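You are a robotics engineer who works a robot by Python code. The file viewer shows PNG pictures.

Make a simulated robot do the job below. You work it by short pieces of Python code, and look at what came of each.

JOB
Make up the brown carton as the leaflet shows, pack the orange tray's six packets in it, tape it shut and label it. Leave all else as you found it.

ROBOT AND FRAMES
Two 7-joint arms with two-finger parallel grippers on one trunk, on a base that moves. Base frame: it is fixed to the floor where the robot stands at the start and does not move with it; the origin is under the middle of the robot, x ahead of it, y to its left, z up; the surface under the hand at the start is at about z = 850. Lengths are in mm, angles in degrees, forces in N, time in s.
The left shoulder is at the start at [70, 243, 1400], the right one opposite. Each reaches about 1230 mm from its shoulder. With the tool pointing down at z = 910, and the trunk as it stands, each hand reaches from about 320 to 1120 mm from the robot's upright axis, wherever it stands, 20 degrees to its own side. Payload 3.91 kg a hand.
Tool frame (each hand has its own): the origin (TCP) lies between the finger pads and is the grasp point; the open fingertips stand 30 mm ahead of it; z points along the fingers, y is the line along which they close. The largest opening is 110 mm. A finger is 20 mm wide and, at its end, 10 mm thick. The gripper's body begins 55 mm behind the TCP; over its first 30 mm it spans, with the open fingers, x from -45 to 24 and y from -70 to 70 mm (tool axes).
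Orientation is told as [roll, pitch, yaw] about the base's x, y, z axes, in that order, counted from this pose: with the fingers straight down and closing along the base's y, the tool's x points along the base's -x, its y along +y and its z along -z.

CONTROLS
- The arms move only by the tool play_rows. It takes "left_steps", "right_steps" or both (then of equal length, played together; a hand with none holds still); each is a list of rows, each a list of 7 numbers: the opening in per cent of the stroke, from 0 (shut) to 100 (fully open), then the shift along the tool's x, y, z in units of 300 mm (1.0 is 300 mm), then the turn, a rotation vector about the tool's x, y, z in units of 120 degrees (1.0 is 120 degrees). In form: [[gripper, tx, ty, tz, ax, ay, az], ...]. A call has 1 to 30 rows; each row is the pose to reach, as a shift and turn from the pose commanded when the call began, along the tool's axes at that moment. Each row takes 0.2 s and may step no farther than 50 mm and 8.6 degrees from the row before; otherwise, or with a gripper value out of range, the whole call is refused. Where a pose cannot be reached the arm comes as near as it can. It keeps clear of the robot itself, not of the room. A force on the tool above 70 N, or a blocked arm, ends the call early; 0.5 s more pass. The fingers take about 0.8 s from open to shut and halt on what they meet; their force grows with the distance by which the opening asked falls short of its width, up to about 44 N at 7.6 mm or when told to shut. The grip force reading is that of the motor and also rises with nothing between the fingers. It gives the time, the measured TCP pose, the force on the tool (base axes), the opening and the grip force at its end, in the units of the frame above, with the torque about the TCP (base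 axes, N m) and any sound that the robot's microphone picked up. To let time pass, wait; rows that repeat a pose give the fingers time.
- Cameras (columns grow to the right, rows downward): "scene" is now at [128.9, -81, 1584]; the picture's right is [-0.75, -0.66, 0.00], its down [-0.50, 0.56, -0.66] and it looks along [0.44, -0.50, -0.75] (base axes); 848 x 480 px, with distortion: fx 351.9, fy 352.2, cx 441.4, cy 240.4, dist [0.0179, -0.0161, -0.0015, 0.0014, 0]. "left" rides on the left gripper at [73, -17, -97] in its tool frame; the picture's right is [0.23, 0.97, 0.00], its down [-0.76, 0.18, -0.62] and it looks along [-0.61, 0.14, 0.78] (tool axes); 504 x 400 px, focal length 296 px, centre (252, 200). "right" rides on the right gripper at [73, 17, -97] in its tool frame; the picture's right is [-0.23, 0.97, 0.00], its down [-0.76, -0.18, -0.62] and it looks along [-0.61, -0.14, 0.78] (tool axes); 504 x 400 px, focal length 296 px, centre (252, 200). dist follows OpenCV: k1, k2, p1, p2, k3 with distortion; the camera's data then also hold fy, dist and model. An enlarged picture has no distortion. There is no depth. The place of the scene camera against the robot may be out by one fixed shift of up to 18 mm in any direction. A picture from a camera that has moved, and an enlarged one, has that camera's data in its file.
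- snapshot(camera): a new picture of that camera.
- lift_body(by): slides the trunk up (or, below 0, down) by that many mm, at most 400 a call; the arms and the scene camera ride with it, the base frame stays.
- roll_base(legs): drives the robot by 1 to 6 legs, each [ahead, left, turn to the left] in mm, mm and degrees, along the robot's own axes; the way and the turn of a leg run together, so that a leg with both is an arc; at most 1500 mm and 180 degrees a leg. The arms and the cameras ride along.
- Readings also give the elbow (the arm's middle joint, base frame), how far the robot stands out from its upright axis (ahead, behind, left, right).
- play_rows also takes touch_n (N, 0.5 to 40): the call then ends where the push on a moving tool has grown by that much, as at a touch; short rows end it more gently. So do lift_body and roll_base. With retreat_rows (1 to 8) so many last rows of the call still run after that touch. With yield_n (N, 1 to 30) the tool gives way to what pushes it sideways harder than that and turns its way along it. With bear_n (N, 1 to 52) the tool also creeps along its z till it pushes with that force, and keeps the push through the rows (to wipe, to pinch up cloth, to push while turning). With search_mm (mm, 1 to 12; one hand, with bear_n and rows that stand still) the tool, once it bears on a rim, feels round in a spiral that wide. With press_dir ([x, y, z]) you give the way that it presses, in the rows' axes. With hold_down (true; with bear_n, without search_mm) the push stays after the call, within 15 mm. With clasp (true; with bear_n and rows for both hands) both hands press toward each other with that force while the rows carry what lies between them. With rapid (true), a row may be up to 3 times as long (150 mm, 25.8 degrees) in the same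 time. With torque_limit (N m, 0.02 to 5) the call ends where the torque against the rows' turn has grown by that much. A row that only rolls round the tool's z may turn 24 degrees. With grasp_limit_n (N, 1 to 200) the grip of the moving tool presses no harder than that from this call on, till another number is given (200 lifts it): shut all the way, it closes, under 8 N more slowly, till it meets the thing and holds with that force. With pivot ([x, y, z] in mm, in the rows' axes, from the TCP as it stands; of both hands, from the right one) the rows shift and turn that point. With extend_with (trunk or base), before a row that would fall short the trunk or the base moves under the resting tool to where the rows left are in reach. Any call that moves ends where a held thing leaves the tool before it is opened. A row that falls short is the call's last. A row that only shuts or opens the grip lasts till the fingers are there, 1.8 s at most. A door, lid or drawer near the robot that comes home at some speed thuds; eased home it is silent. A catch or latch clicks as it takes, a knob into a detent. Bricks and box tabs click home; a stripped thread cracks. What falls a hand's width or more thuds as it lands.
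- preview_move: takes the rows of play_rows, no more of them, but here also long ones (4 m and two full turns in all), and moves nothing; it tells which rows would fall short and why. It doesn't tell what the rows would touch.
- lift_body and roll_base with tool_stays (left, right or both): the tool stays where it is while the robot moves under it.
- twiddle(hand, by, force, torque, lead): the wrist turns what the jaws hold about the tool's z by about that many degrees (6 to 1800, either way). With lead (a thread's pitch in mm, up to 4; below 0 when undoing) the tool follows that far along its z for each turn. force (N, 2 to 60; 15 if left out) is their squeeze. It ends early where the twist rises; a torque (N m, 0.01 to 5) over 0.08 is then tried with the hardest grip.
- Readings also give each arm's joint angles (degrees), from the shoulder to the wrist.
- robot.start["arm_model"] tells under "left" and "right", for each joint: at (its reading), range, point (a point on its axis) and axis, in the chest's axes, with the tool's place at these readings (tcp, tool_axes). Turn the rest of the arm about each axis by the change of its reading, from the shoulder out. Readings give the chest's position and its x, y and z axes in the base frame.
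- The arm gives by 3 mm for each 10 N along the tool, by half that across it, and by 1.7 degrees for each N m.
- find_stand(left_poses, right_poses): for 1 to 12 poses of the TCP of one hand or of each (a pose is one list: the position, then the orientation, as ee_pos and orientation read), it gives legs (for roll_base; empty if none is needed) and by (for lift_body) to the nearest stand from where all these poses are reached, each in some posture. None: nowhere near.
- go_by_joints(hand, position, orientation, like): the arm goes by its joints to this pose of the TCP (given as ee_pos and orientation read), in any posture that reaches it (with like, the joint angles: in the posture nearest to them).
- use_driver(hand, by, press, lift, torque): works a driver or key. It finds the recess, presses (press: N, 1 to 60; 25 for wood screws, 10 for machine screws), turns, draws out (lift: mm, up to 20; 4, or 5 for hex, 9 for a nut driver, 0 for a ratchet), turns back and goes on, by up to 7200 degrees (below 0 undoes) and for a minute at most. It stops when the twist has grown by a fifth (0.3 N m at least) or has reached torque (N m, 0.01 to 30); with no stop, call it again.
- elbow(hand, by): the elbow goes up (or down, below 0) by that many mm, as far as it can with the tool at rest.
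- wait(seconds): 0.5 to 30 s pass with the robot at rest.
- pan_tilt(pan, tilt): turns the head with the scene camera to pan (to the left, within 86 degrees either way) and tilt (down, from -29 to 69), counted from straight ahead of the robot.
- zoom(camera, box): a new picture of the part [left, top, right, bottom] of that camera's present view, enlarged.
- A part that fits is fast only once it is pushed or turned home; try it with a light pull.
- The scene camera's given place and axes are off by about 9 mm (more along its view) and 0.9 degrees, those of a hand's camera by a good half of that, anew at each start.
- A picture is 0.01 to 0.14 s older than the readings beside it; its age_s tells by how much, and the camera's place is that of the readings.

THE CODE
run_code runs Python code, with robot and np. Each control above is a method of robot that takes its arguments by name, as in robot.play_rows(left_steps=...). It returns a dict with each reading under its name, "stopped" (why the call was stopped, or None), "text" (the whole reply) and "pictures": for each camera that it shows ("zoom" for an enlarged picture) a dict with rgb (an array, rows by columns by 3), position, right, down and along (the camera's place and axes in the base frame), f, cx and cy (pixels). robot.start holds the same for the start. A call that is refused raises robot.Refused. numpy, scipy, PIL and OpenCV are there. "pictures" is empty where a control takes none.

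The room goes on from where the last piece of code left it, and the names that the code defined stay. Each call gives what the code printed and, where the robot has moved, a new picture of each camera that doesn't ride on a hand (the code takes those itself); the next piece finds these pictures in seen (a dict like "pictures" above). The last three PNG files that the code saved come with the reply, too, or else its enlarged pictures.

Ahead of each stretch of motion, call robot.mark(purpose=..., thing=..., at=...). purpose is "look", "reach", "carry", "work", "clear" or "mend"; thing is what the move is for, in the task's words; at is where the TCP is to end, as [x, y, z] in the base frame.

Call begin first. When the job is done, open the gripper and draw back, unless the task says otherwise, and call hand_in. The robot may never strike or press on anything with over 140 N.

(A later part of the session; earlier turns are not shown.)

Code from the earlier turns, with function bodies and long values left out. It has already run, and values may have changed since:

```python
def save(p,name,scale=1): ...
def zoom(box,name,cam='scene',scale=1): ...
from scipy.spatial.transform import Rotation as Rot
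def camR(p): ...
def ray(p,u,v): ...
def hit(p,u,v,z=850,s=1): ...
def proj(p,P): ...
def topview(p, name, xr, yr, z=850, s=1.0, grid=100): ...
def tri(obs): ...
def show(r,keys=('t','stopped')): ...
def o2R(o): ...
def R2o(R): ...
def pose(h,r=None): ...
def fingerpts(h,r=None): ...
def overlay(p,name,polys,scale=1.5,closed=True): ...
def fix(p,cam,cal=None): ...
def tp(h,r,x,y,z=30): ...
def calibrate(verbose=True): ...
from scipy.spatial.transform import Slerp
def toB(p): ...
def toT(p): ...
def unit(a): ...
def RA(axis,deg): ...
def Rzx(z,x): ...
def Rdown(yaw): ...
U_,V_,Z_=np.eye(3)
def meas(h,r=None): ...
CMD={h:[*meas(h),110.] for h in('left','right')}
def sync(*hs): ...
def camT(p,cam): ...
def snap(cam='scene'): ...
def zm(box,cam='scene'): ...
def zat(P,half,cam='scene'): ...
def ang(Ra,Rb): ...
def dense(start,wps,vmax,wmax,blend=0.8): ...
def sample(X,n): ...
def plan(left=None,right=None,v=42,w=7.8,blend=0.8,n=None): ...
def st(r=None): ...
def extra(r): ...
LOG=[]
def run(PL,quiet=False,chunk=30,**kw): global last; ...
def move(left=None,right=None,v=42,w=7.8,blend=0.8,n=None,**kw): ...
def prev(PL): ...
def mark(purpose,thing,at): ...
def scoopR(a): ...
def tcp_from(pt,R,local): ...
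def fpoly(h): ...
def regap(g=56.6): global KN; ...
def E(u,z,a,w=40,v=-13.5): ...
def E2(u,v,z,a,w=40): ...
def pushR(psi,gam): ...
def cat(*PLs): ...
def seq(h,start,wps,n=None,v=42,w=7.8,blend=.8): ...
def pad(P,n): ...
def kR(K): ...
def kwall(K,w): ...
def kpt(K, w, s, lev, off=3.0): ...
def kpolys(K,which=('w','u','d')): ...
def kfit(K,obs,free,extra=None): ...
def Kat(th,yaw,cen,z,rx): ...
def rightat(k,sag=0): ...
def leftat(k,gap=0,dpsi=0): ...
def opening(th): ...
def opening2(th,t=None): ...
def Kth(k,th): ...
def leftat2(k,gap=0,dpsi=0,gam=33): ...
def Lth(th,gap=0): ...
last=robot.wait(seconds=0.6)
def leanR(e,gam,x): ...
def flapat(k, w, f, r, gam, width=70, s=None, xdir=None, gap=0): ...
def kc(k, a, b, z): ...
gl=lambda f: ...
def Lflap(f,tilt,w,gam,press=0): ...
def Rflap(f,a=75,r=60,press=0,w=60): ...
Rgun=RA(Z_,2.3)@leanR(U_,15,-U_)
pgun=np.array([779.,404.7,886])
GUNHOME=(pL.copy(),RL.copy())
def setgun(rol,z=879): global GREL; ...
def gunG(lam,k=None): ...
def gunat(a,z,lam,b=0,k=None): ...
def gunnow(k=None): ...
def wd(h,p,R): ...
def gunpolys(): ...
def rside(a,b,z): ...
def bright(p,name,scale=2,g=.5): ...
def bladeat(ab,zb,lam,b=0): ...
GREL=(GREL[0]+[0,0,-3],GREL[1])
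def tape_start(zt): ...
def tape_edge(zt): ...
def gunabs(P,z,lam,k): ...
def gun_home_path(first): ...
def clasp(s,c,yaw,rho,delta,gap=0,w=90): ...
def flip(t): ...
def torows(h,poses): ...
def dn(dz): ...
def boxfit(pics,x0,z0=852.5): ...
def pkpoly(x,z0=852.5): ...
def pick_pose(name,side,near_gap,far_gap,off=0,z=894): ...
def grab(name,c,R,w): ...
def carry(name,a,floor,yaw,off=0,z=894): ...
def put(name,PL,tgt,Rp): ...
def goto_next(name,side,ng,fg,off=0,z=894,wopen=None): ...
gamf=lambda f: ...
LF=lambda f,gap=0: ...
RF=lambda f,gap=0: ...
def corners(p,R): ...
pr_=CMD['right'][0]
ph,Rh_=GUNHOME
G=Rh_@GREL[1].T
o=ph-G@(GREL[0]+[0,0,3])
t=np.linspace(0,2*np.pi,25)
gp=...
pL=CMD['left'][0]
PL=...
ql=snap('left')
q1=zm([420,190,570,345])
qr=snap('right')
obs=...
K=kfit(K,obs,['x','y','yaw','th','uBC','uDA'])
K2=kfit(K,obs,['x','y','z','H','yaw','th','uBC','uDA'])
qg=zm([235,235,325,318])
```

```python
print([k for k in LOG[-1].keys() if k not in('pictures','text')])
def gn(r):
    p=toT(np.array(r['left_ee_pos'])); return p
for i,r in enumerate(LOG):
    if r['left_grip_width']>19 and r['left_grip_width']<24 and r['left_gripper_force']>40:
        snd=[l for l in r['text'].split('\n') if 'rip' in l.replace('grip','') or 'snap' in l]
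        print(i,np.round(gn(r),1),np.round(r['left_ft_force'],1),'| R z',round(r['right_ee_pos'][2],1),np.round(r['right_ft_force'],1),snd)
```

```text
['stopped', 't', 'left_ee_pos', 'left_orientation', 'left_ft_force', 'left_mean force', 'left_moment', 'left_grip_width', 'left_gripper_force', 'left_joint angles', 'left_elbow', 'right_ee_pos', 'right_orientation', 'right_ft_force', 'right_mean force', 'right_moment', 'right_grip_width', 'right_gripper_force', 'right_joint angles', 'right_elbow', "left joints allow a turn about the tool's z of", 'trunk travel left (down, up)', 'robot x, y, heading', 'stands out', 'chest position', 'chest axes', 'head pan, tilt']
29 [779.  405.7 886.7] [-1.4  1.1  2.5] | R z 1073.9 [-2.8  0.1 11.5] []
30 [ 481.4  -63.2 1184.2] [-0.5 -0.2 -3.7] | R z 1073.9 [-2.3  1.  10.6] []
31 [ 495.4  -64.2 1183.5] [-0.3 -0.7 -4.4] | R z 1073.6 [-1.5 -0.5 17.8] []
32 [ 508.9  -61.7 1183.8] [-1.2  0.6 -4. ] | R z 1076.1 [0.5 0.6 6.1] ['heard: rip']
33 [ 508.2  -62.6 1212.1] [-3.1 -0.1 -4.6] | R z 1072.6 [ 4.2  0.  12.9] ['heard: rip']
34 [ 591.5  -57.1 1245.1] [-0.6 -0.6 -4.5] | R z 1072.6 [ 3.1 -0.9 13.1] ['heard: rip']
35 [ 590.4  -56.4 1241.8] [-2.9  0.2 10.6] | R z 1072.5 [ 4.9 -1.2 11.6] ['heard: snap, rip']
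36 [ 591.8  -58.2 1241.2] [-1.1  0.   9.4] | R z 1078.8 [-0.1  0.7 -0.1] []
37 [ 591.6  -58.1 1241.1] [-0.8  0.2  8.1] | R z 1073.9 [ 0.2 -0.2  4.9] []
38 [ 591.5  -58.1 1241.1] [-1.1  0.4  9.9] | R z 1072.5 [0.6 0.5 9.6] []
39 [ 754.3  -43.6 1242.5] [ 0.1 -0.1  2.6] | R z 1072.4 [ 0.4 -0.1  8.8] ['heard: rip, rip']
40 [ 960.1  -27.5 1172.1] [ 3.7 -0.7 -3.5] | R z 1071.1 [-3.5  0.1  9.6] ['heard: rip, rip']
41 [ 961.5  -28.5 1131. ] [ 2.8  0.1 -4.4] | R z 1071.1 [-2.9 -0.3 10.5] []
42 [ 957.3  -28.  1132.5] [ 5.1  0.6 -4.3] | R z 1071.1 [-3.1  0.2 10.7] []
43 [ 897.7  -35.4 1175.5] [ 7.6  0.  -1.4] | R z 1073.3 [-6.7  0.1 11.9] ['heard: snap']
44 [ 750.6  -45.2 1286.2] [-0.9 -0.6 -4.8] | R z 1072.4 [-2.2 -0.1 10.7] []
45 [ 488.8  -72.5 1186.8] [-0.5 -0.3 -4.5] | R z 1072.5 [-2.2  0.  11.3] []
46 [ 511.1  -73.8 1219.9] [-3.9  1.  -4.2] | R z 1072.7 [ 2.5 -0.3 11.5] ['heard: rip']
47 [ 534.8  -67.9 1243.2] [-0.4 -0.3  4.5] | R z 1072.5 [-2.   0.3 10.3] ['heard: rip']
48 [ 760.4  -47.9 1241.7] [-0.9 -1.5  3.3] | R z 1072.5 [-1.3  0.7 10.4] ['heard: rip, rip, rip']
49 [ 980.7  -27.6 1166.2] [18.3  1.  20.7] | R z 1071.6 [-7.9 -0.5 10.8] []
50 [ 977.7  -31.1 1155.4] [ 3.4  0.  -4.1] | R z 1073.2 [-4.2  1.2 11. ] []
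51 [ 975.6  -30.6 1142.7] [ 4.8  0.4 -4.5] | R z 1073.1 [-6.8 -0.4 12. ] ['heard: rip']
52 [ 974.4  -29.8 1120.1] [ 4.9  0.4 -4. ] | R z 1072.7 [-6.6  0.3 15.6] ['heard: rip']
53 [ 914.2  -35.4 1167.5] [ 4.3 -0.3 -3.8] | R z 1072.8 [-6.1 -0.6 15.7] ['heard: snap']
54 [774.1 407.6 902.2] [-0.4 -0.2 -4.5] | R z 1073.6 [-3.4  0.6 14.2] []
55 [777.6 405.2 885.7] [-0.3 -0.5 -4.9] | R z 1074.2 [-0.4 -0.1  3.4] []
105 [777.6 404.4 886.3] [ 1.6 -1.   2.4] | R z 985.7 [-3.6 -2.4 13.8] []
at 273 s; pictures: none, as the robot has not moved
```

```python
K['z']=902.7; K=kfit(K,obs,['x','y','yaw','th','uBC','uDA']); print(kc(K,0,0,0))
zt=966.7; ZT=957.6
GUNHOME=(meas('left')[0].copy(),meas('left')[1].copy())
p0=CMD['left'][0]; Rt=gunat(0,0,-4)[1]; sl=Slerp([0,1],Rot.from_matrix([Rgun,Rt]))
Lp=seq('left',CMD['left'],[(p0+[0,0,55],),(np.array([705,310,1030.]),sl(.35).as_matrix()),(gunat(-168,zt-35,0,130)[0],sl(.85).as_matrix()),gunat(-164,zt-58,-4)],blend=.8)
allp=Lp+[gunat(-146,zt-58,-3),gunat(-130,zt,-3),gunat(0,zt,-3),gunat(106,zt,-3),gunat(130,zt,23),gunat(141,zt-15,50),gunat(140,zt-30,57),gunat(140,zt-58,57),gunat(150,zt-58,34)]
prev({'left':allp}); print([round(wd('left',p,R)) for p,R,w in allp[10:]])
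for p,R,w in Lp[::2]+Lp[-1:]:
    G=R@GREL[1].T; o=p-G@GREL[0]; print(np.round(o),np.round(o+G@[105,-60,0]))
nl=unit(np.array([-280,0,201.]))
for p,R,w in allp[-4:]:
    G=R@GREL[1].T; o=p-G@GREL[0]; wr=p-190*R[:,2]; cam=p+R@[73,-17,-97]
    print('tcp',np.round(p),'handle end',np.round(o+G@[292,-32,0]),'wrist',np.round(wr),round((wr-[904,0,850])@nl),'cam',np.round(cam))
```

```text
{'x': np.float64(795.3), 'y': np.float64(-191.3), 'yaw': np.float64(2.1), 'th': np.float64(91.1), 'uBC': np.float64(94.6), 'uDA': np.float64(93.3)}
res [ 2.2 -0.3 -1.8  0.1 -1.7  0.6 -1.2 -0.6  0.6  0.1  0.3 -1.3 -0.3 -0.5  0.5 -3.2  1.7 -3.2 -0.4  2.   1.9  0.6 -0.1  3.9]
[ 660.3 -106.1    0. ]
31 rows; left hand would fall short: row 25, 26, 27, 28, 29, 30 (row 25: the arm would meet the other arm; short by 64.0 mm and 0.0 degrees; another posture of the arm reaches the last pose; with extend_with the robot looks for a place from which the rows are in reach)
[561, 532, 504, 479, 457, 437, 421, 417, 429, 451, 471, 481, 498, 484, 596, 692, 818, 941, 970, 980, 899]
[587. 429. 895.] [694. 374. 896.]
[579. 427. 931.] [683. 365. 942.]
[567. 418. 929.] [657. 344. 964.]
[563. 400. 925.] [633. 321. 982.]
[551. 361. 919.] [600. 282. 996.]
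[528. 302. 914.] [ 556.  227. 1004.]
[507. 237. 912.] [ 513.  170. 1013.]
[487. 165. 916.] [ 472.  111. 1023.]
[468.  88. 925.] [ 432.   49. 1034.]
[473.  -3. 922.] [ 420.  -25. 1029.]
[492. -92. 911.] [ 428.  -98. 1013.]
[ 496. -112.  909.] [ 429. -115. 1009.]
tcp [ 926.  -91. 1099.] handle end [1004.  -93. 1164.] wrist [ 958.   93. 1132.] 120 cam [ 877.   20. 1083.]
tcp [ 942.  -91. 1068.] handle end [1028.  -92. 1123.] wrist [ 978.   94. 1095.] 83 cam [ 892.   20. 1058.]
tcp [ 942.  -91. 1040.] handle end [1028.  -92. 1095.] wrist [ 978.   94. 1067.] 67 cam [ 892.   20. 1030.]
tcp [ 890.  -93. 1085.] handle end [ 947.  -95. 1169.] wrist [ 911.   91. 1127.] 156 cam [ 847.   19. 1058.]
at 273 s; pictures: scene
```

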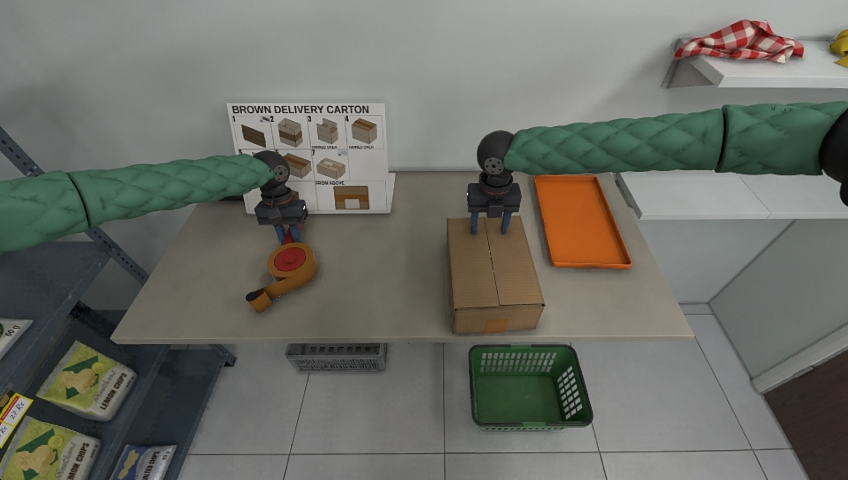

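```python
mark('carry','tape gun',Lp[-1][0])
run({'left':Lp}); print(gunnow())
q1=zm([440,270,550,355]); overlay(q1,'z1.png',gunpolys()+[np.array([kc(K,-133,0,ZT),kc(K,-133,0,852)])])
save(snap('left'),'l.png',2)
```

```text
>> left joints allow a turn about the tool's z of: [310.0, -220.0]
t 278.5 stopped: None
  L [ 448.  -110.4 1097.3] z [0.06, -0.96, -0.27] x [0.06, 0.27, -0.96] F [ 1.6 -0.5 -4.7] M [0.01, -0.05, -0.02] w 21.8 gf 43.9 q [ 52  41 -87 135  41 -20   9] err 3.0 0.2
  R [ 738.5 -106.8  985.7] z [-0.0, -0.0, -1.0] x [1.0, 0.0, -0.0] F [-2.   0.6 14.7] M [0.1, 0.04, 0.0] w 59.7 gf 0.1 q [  83   37 -105  103   79  -72 -111] err 8.9 0.1
{'a': np.float64(-166.7), 'b': np.float64(-0.6), 'z': np.float64(909.1), 'lam': np.float64(-4.0), 'roll': np.float64(0.1), 'yawerr': np.float64(-0.1)}
at 279 s; pictures: scene, z1.png, l.png
```

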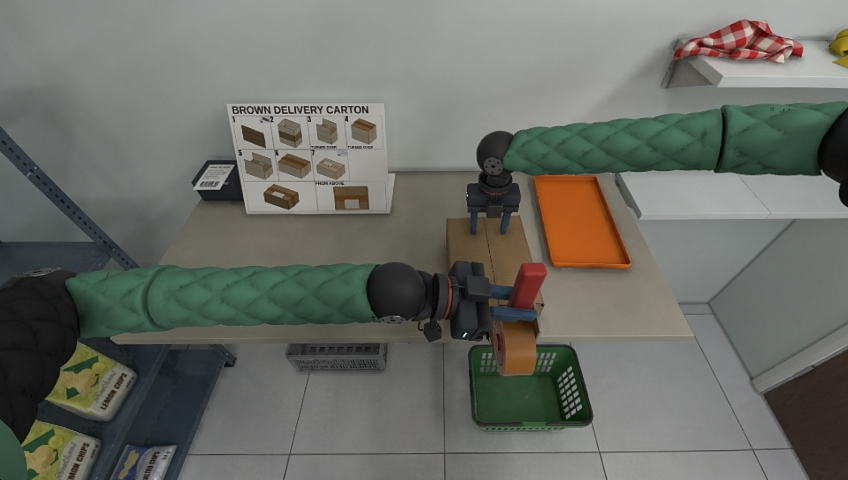

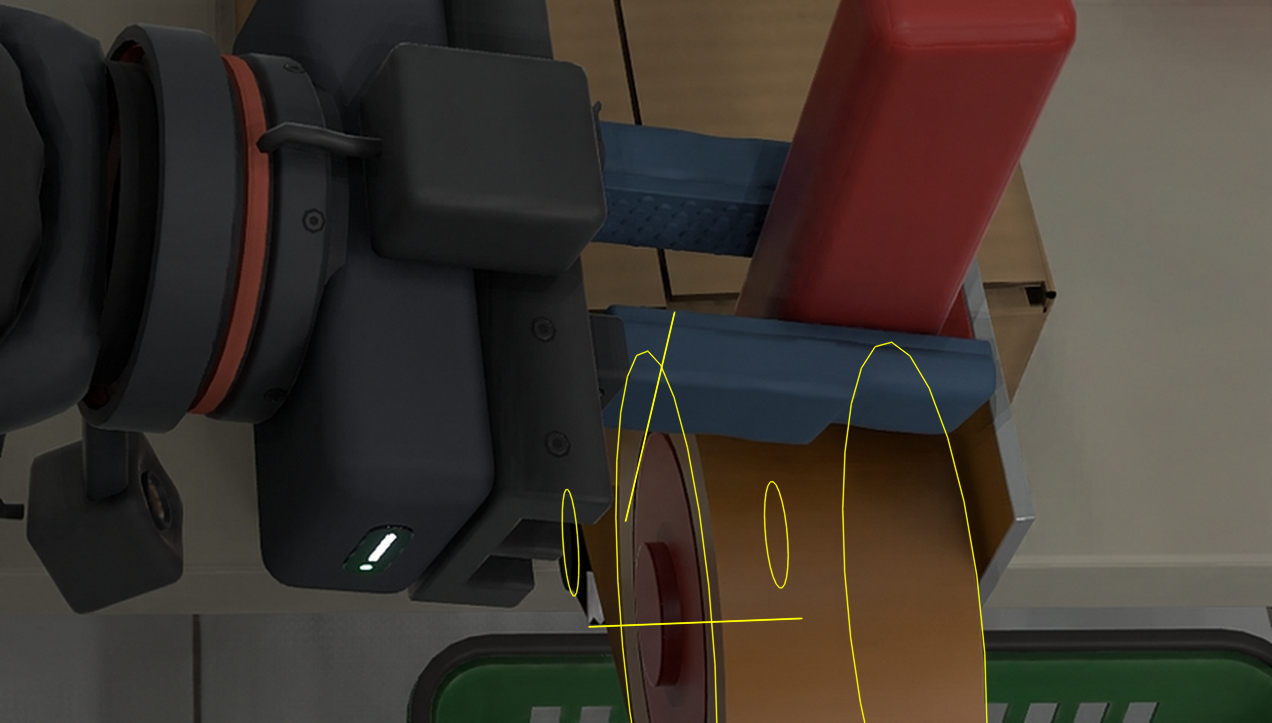

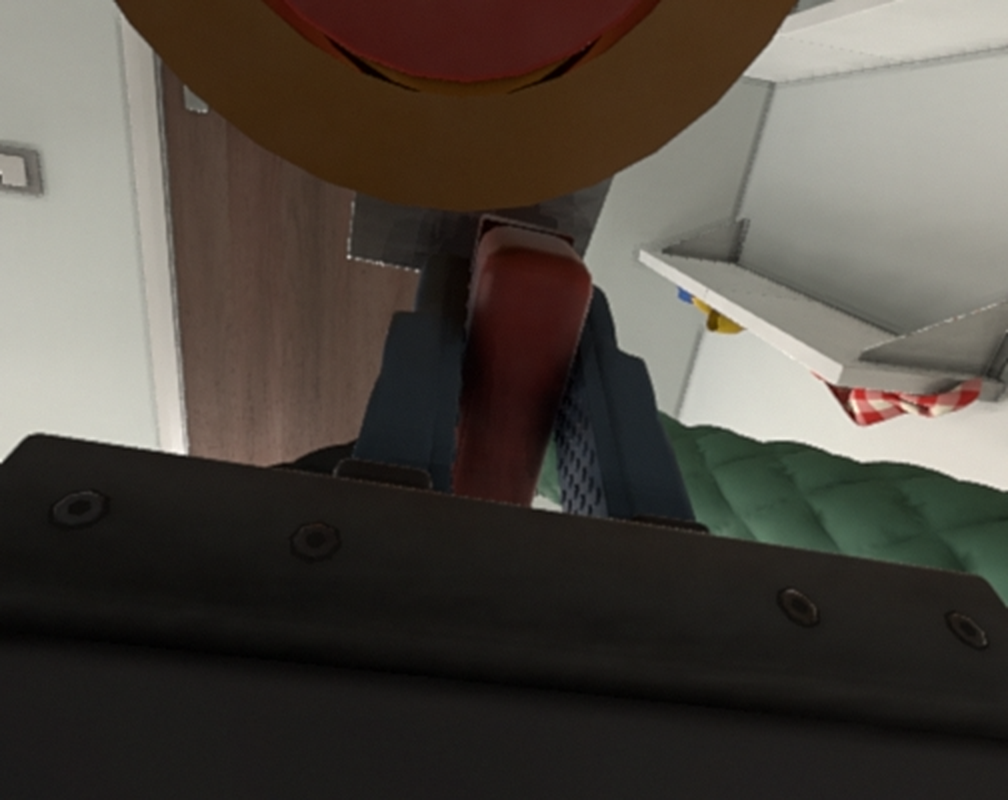

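```python
sync('left')
mark('work','tape gun',gunat(-139,zt-58,-3)[0])
run({'left':[gunat(a,zt-58,-3,-.5) for a in(-157,-150,-145,-141.5,-139)]}); print(gunnow())
qr=snap('right'); save(qr,'r.png',2)
```

```text
>> left joints allow a turn about the tool's z of: [320.0, -220.0] | heard: rip
t 280.0 stopped: None
  L [ 478.5 -106.8 1097.2] z [0.04, -0.96, -0.27] x [0.0, 0.27, -0.96] F [-5.8 -0.7 -2.8] M [-0.11, 1.03, 0.03] w 21.9 gf 44.0 q [ 58  42 -91 132  48 -15   8] err 2.0 2.2
  R [ 738.5 -106.8  985.7] z [0.0, -0.0, -1.0] x [1.0, 0.0, 0.0] F [-0.5  0.3 13.7] M [0.09, 0.01, 0.05] w 59.7 gf 0.1 q [  83   37 -105  103   79  -72 -111] err 8.9 0.1
{'a': np.float64(-146.7), 'b': np.float64(1.2), 'z': np.float64(906.8), 'lam': np.float64(-0.8), 'roll': np.float64(-0.0), 'yawerr': np.float64(0.2)}
at 280 s; pictures: scene, r.png
```

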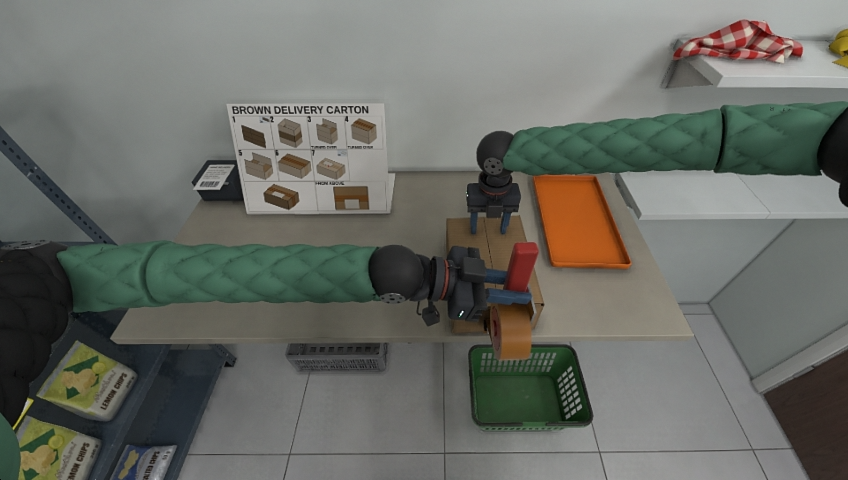

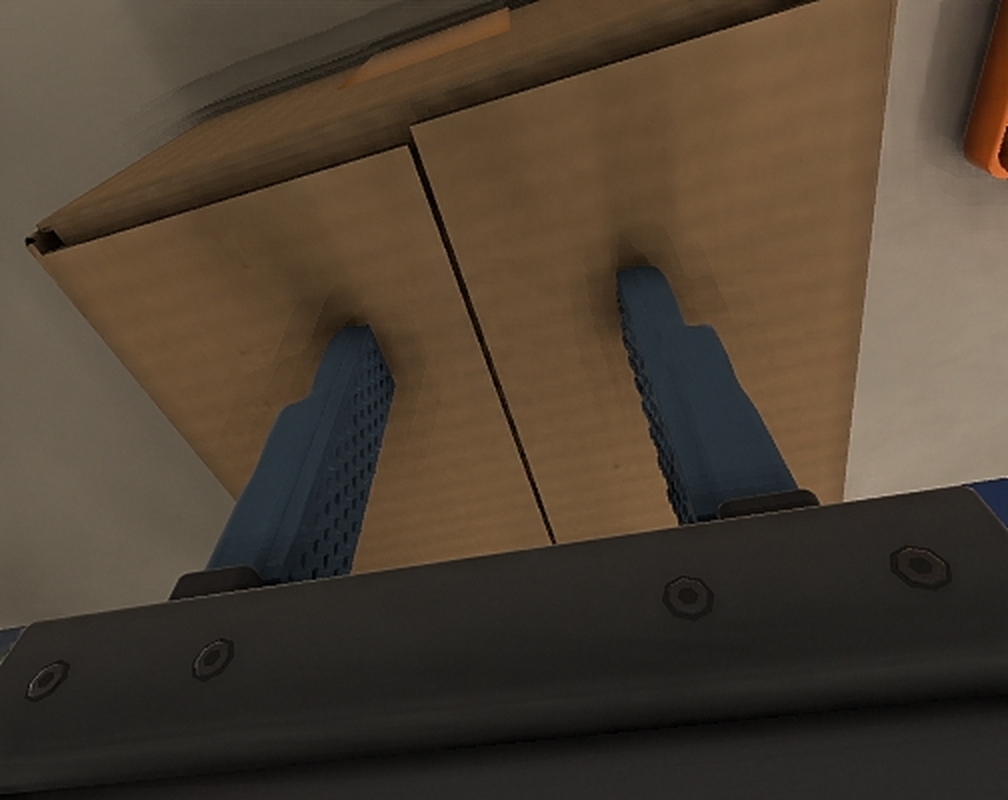

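```python
B1=-1.5
Lp=[gunat(a,zt-dz,-3,B1) for a,dz in((-139.2,55),(-139.2,48),(-139.2,40),(-139.2,31),(-139.4,23),(-139.8,15),(-139,9),(-136.3,4),(-131.5,1.5),(-125.5,1.8),(-119,2.3))]
mark('work','tape gun',gunat(-58,zt,-3)[0])
run({'left':Lp}); print(gunnow())
q1=zm([420,190,570,345]); save(q1,'z1.png',1.5)
qr=snap('right'); save(qr,'r.png',2)
```

```text
>> left joints allow a turn about the tool's z of: [320.0, -210.0] | heard: rip, rip
t 282.7 stopped: None
  L [ 500.8 -105.8 1155. ] z [0.05, -0.96, -0.26] x [0.05, 0.27, -0.96] F [-1.   0.3  2. ] M [-0.01, -0.21, 0.01] w 21.9 gf 44.0 q [ 64  42 -90 133  51 -16  10] err 3.9 0.4
  R [ 738.5 -106.8  985.6] z [-0.0, -0.0, -1.0] x [1.0, 0.0, -0.0] F [-1.3 -0.3 13.9] M [0.1, 0.03, 0.02] w 59.7 gf 0.1 q [  83   37 -106  103   79  -72 -111] err 8.8 0.1
{'a': np.float64(-116.0), 'b': np.float64(1.4), 'z': np.float64(966.4), 'lam': np.float64(-3.4), 'roll': np.float64(-0.1), 'yawerr': np.float64(-0.0)}
at 283 s; pictures: scene, z1.png, r.png
```

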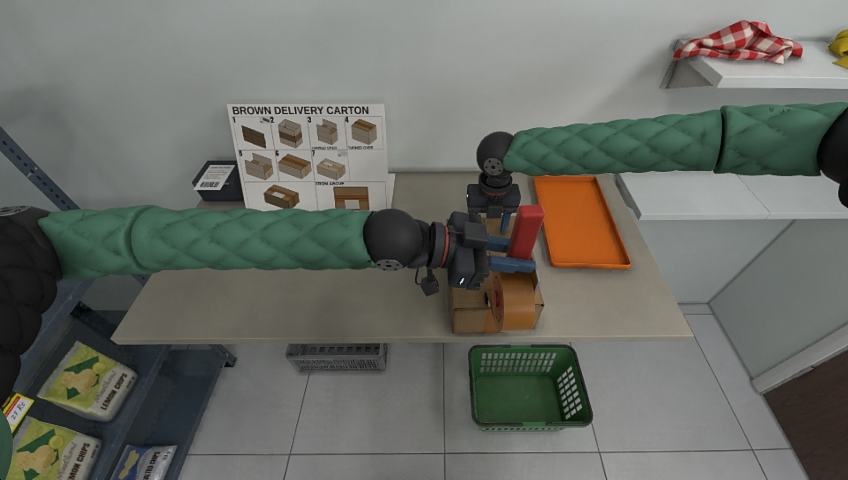

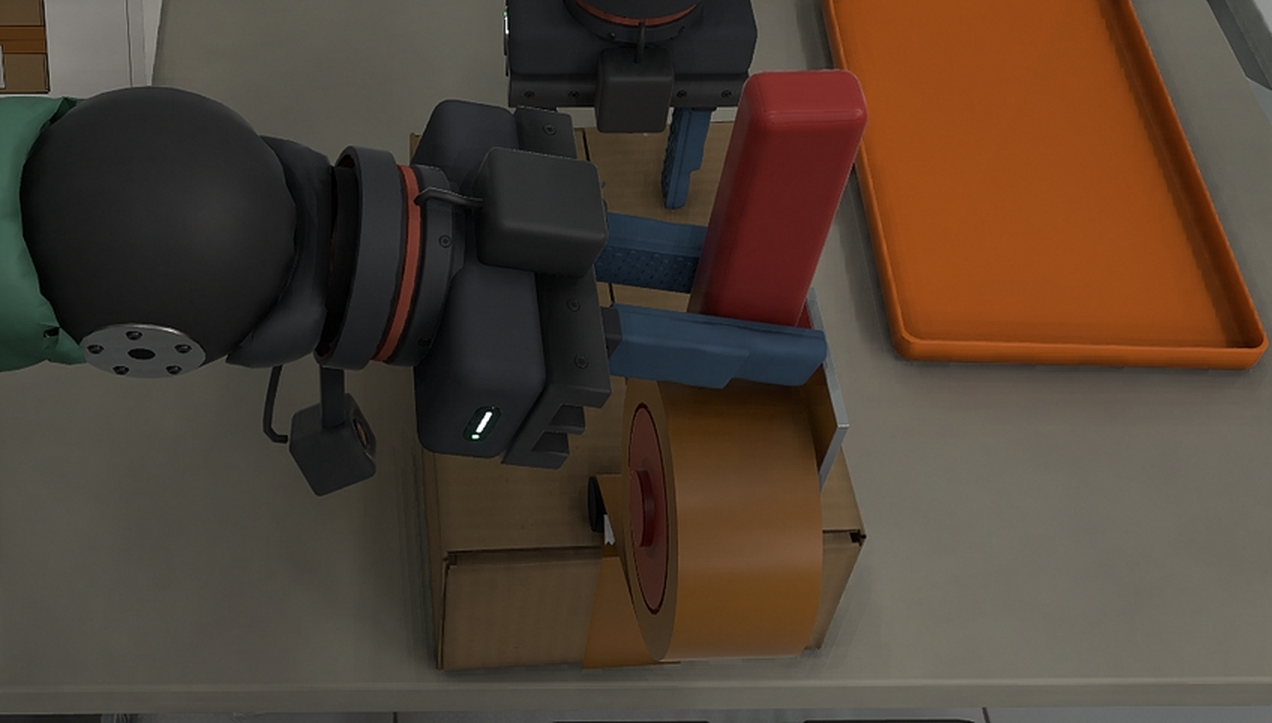

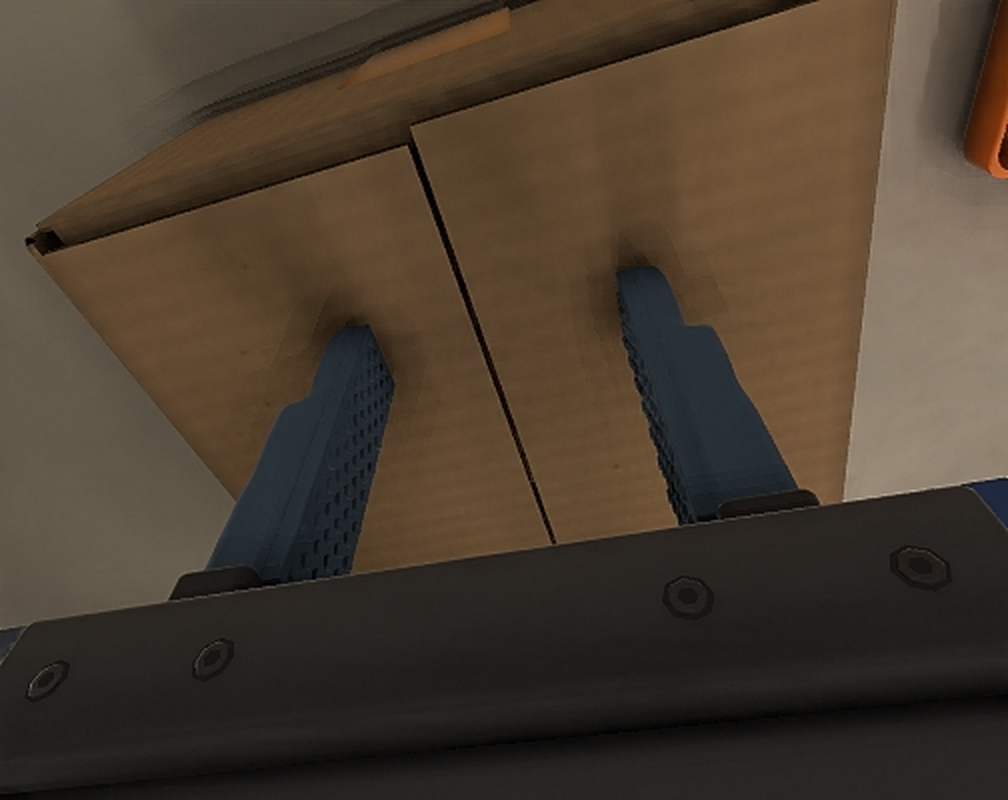

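```python
Lp=[gunat(a,zt-2.3,-3,b) for a,b in((-112,-1.8),(-100,-2.2),(-86,-2.6),(-72,-3),(-61,-3))]
run({'left':Lp},bear_n=12,press_dir=(CMD['left'][1].T@-Z_).tolist()); print(gunnow())
q1=zm([420,190,570,345]); save(q1,'z1.png',1.5)
dd=RA(Z_,K['yaw'])@U_; nn=np.cross(Z_,dd); Rside=leanR(-nn,35,dd)
sync('right'); p_=CMD['right'][0]
PL=plan(right=[(p_+[0,0,26],),rside(105,-64,984.5),rside(105,-64,964.5)],v=30,blend=.5); prev(PL)
```

```text
>> left joints allow a turn about the tool's z of: [340.0, -200.0] | heard: rip
t 284.1 stopped: None
  L [ 559.4 -104.5 1154. ] z [0.05, -0.96, -0.26] x [0.05, 0.26, -0.96] F [-1.8 -0.4  8.1] M [-0.17, -0.32, 0.01] w 21.9 gf 44.0 q [ 76  41 -99 126  61  -7   5] err 4.5 0.7
  R [ 738.6 -106.8  985.6] z [-0.0, -0.0, -1.0] x [1.0, 0.0, -0.0] F [-0.4 -0.4 14.1] M [0.14, 0.06, 0.01] w 59.7 gf 0.0 q [  83   37 -106  103   79  -72 -111] err 8.8 0.1
{'a': np.float64(-56.5), 'b': np.float64(-0.4), 'z': np.float64(965.6), 'lam': np.float64(-3.6), 'roll': np.float64(-0.3), 'yawerr': np.float64(0.0)}
8 rows; every row is in reach
at 284 s; pictures: scene, z1.png
```

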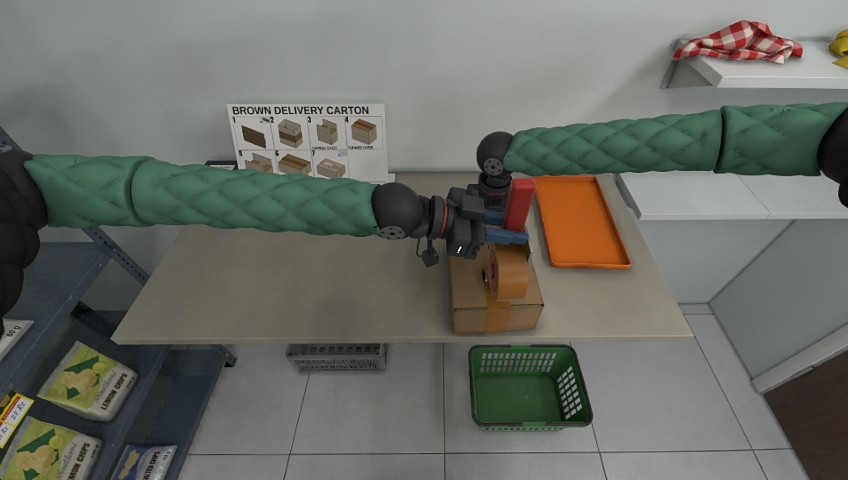

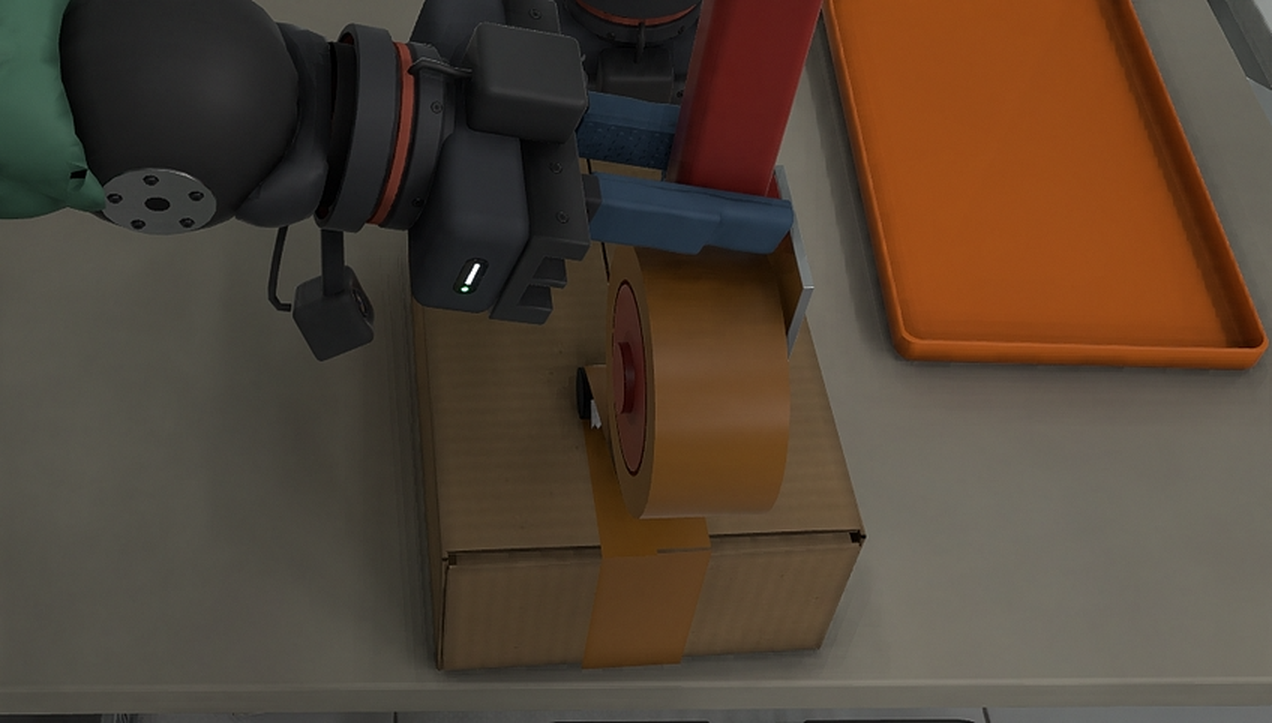

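```python
PL=plan(right=[(p_+[0,0,27],),rside(105,-64,987),rside(105,-64,968)],v=30,blend=.5)
mark('reach','brown carton',rside(105,-64,953)[0])
run(PL,quiet=True); print(meas('right')[0]-CMD['right'][0],last['right_ft_force'])
sync('right')
move(right=[rside(105,-64,950.5)],v=4.5,blend=0); print(gunnow())
qr=snap('right'); save(qr,'r.png',2)
```

```text
>> right joints allow a turn about the tool's z of: [350.0, -20.0]
[-2.8 -2.7 -6.9] [-0.4, 0.7, -0.6]
  >> right joints allow a turn about the tool's z of: [350.0, -20.0]
t 287.3 stopped: None
  L [ 559.1 -105.6 1153.9] z [0.05, -0.96, -0.27] x [0.06, 0.27, -0.96] F [-1.   0.   5.5] M [-0.07, -0.53, 0.04] w 21.8 gf 43.8 q [ 75  41 -99 126  60  -7   5] err 3.3 0.9
  R [ 767.9 -176.5  983.5] z [-0.02, 0.57, -0.82] x [1.0, 0.04, -0.0] F [-6.8 -2.8  9.1] M [-0.02, 0.15, 0.02] w 0.1 gf 34.2 q [  70   50  -92   98  104  -52 -146] err 3.8 0.2
{'a': np.float64(-55.9), 'b': np.float64(-0.5), 'z': np.float64(965.7), 'lam': np.float64(-3.9), 'roll': np.float64(0.0), 'yawerr': np.float64(0.2)}
at 287 s; pictures: scene, r.png
```

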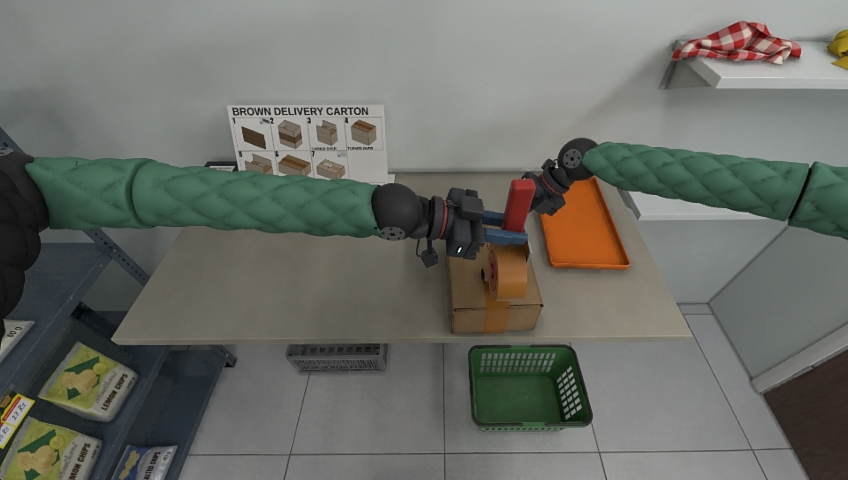

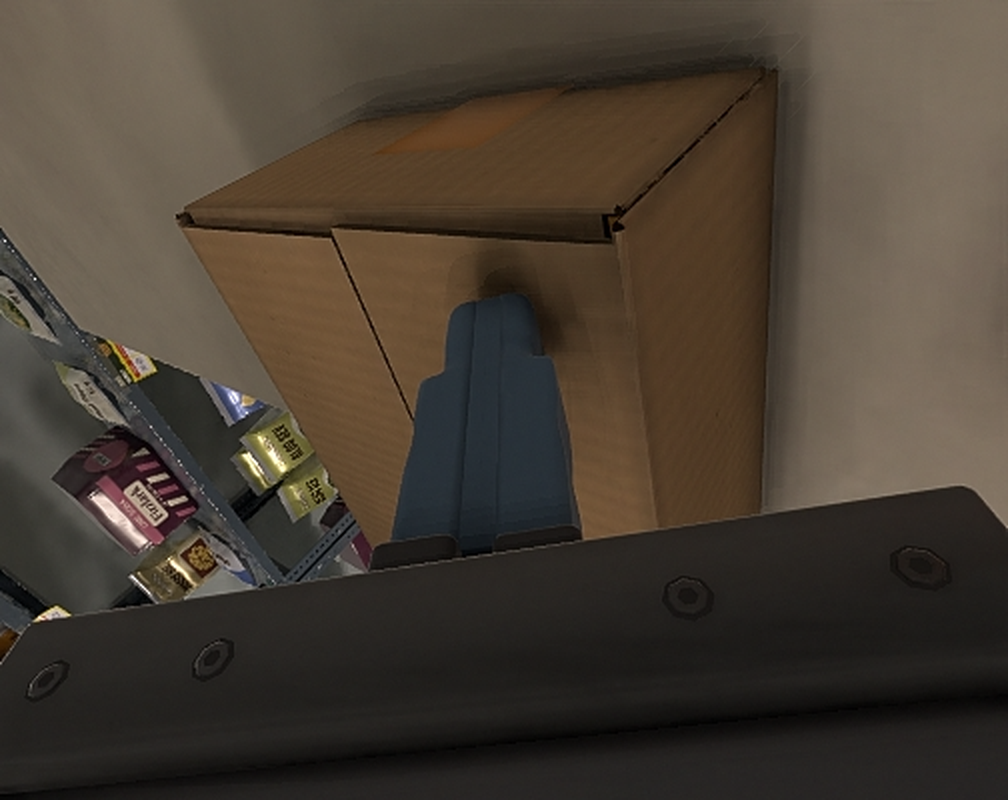

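```python
q1=zm([420,190,570,345])
overlay(q1,'z0.png',kpolys(K,'w')[2:])
print('far seam',[np.round((hit(qr,*uv,955,2)-kc(K,0,0,0))@np.c_[dd,nn],1) for uv in((332,237),(338,229),(413,420),(622,228),(178,218))])
print('near seam',np.round((hit(q1,658,549,953,1.5)-kc(K,0,0,0))@np.c_[dd,nn],1))
Lp=[gunat(a,zt-2.3,-3,-2.5) for a in np.linspace(-61,102,12)[1:]]
prev({'left':Lp+[gunat(130,zt,23),gunat(141,zt-15,50),gunat(140,zt-30,57),gunat(140,zt-58,57),gunat(150,zt-58,34)]})
```

```text
far seam [array([126.5,   0.3]), array([129.2,  -4.2]), array([54.6, -0.2]), array([133.9, -93.5]), array([128.8,  90. ])]
near seam [-131.2   -2.8]
16 rows; every row is in reach
at 287 s; pictures: scene, z0.png
```

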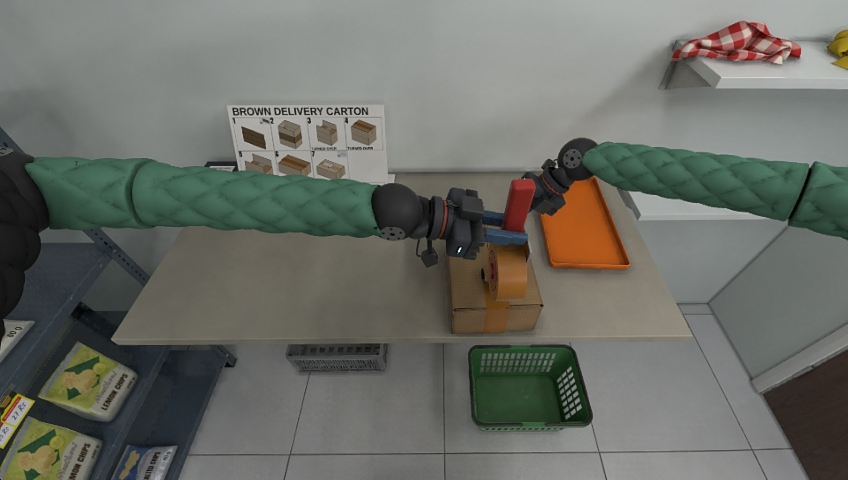

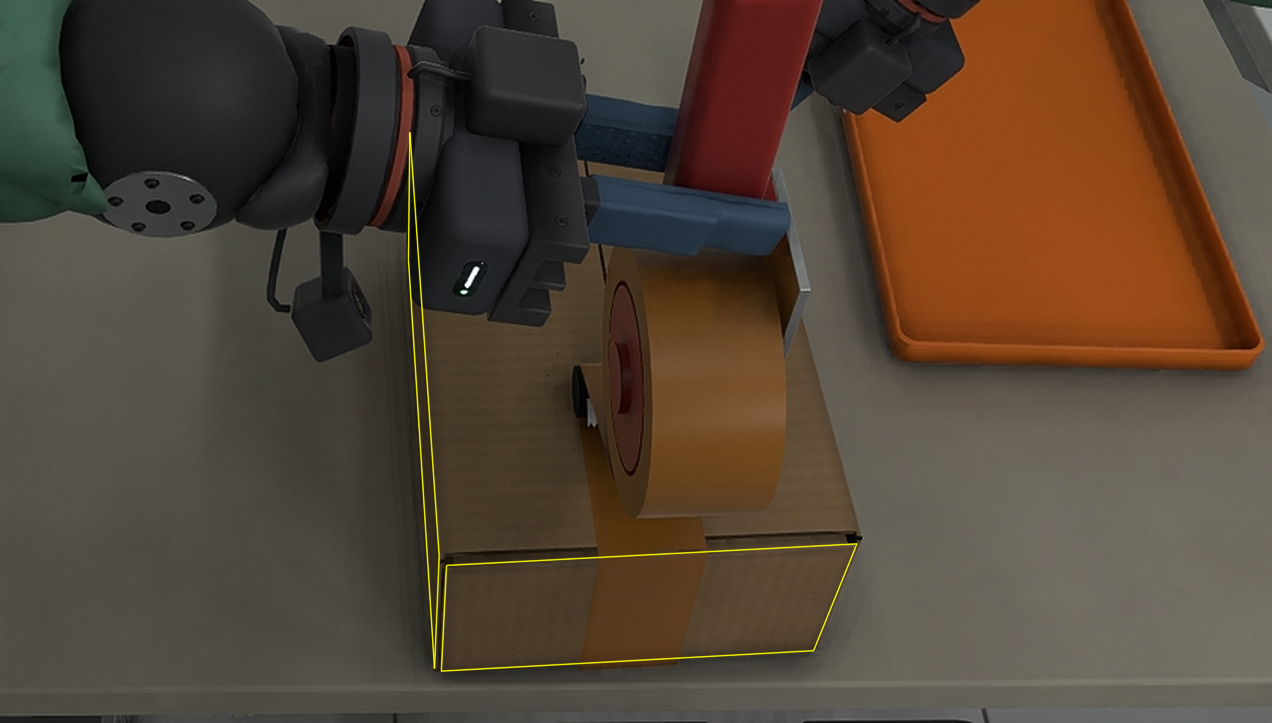

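```python
mark('work','tape gun',Lp[-1][0])
run({'left':Lp},bear_n=9,press_dir=(CMD['left'][1].T@-Z_).tolist()); print(gunnow())
q1=zm([420,170,570,345]); save(q1,'z1.png',1.5)
qr=snap('right'); save(qr,'r.png',2)
```

```text
>> left joints allow a turn about the tool's z of: [300.0, -150.0] | heard: rip, rip
t 289.9 stopped: None
  L [ 722.6 -101.1 1154.7] z [0.05, -0.96, -0.26] x [0.05, 0.27, -0.96] F [-0.7 -0.2  6.4] M [-0.11, -0.3, 0.01] w 21.8 gf 43.9 q [ 102   28 -128  107   57   22   25] err 3.0 0.6
  R [ 768.4 -176.4  983.4] z [-0.02, 0.57, -0.82] x [1.0, 0.04, -0.0] F [-6.3 -2.6  9.4] M [-0.02, 0.19, 0.06] w 0.1 gf 34.2 q [  71   50  -92   98  104  -52 -145] err 3.6 0.2
{'a': np.float64(106.4), 'b': np.float64(-2.5), 'z': np.float64(966.2), 'lam': np.float64(-3.5), 'roll': np.float64(-0.1), 'yawerr': np.float64(0.2)}
at 290 s; pictures: scene, z1.png, r.png
```

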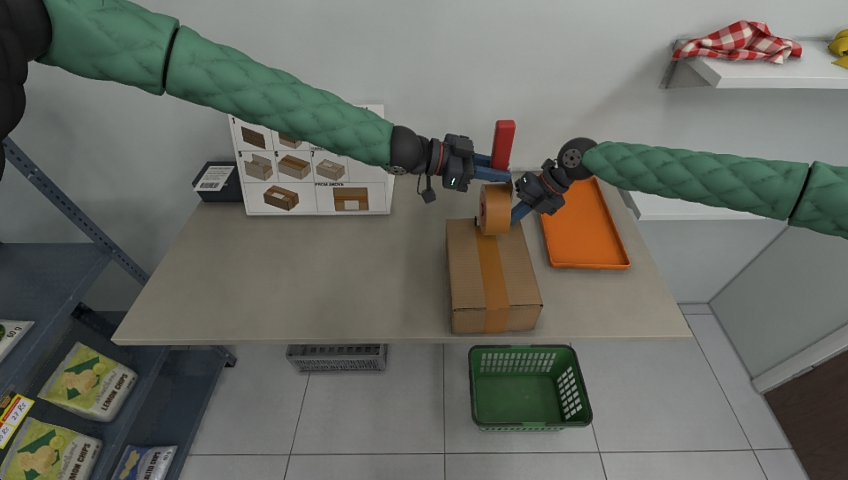

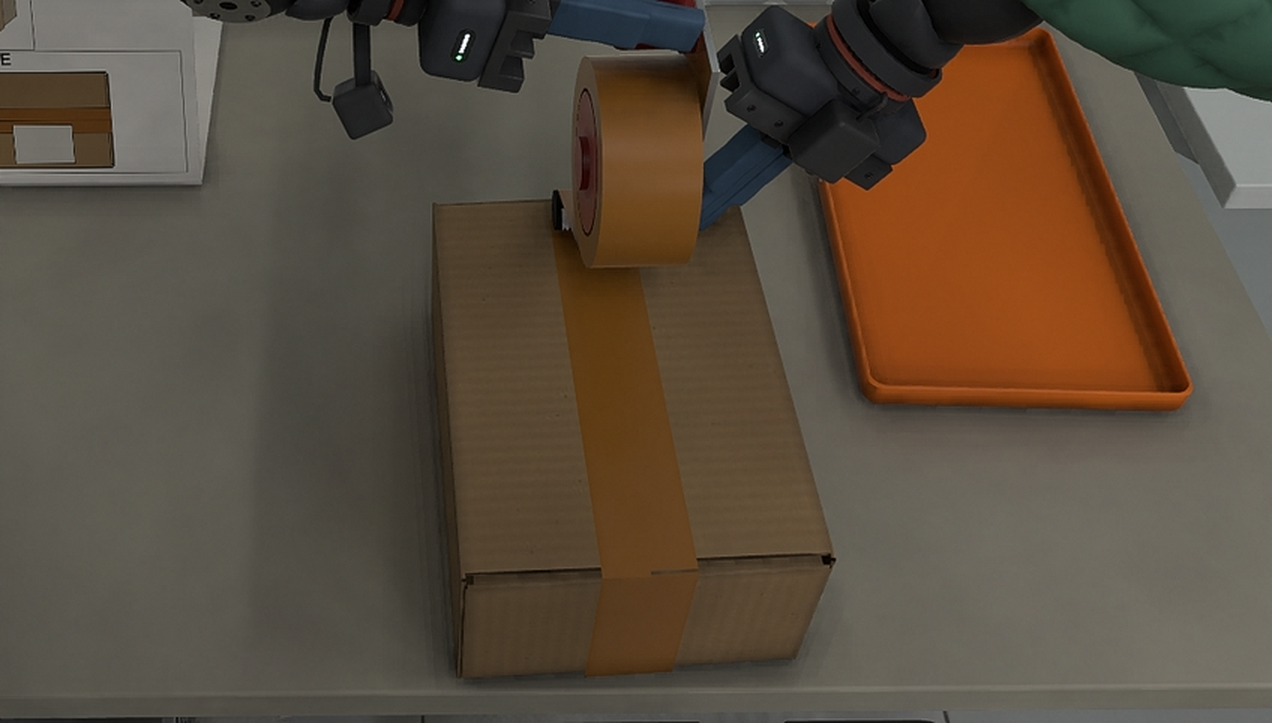

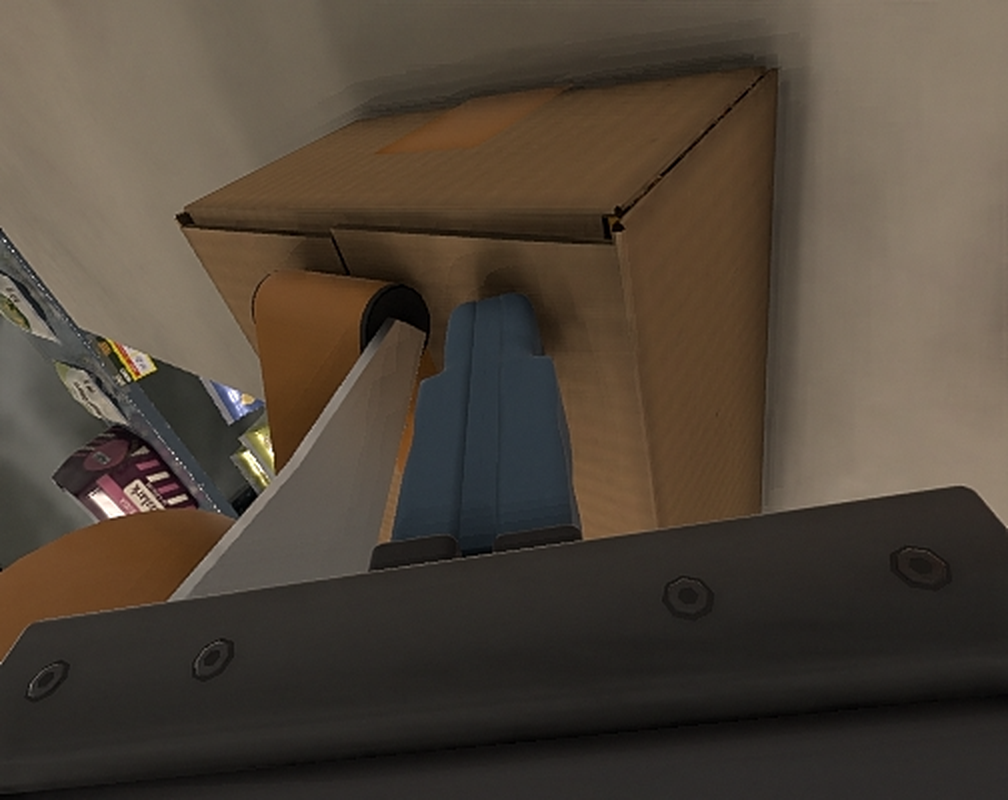

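```python
sync('left')
Lp=[gunat(a+.6,zt+dz,l,-2) for a,dz,l in((113,0,2),(119,0,9),(125,0,16),(130,-.7,23),(134.5,-2.2,30),(138,-5.2,37),(140,-9.3,44),(140.3,-15,49),(139.2,-20,53),(138,-25,56))]
mark('work','tape gun',gunat(138,zt-58,56)[0])
run({'left':Lp}); print(gunnow())
qz=zm([120,0,300,143],'right'); qb=bright(qz,'r.png')
```

```text
>> left joints allow a turn about the tool's z of: [320.0, -60.0] | heard: rip
t 292.4 stopped: None
  L [ 937.9  -93.9 1074.1] z [-0.19, -0.97, -0.13] x [-0.84, 0.23, -0.49] F [ 1.  -0.5  7.8] M [-0.3, 1.57, 0.07] w 23.8 gf 44.4 q [  87   13 -125   56   28   63  118] err 1.8 3.5
  R [ 769.4 -176.5  983.5] z [-0.02, 0.57, -0.82] x [1.0, 0.04, -0.0] F [-3.1 -3.4  8.5] M [0.02, 0.04, 0.01] w 0.1 gf 34.3 q [  71   50  -92   98  104  -51 -145] err 3.6 0.1
{'a': np.float64(129.9), 'b': np.float64(-4.6), 'z': np.float64(949.2), 'lam': np.float64(59.4), 'roll': np.float64(-0.5), 'yawerr': np.float64(-0.2)}
at 292 s; pictures: scene, r.png
```

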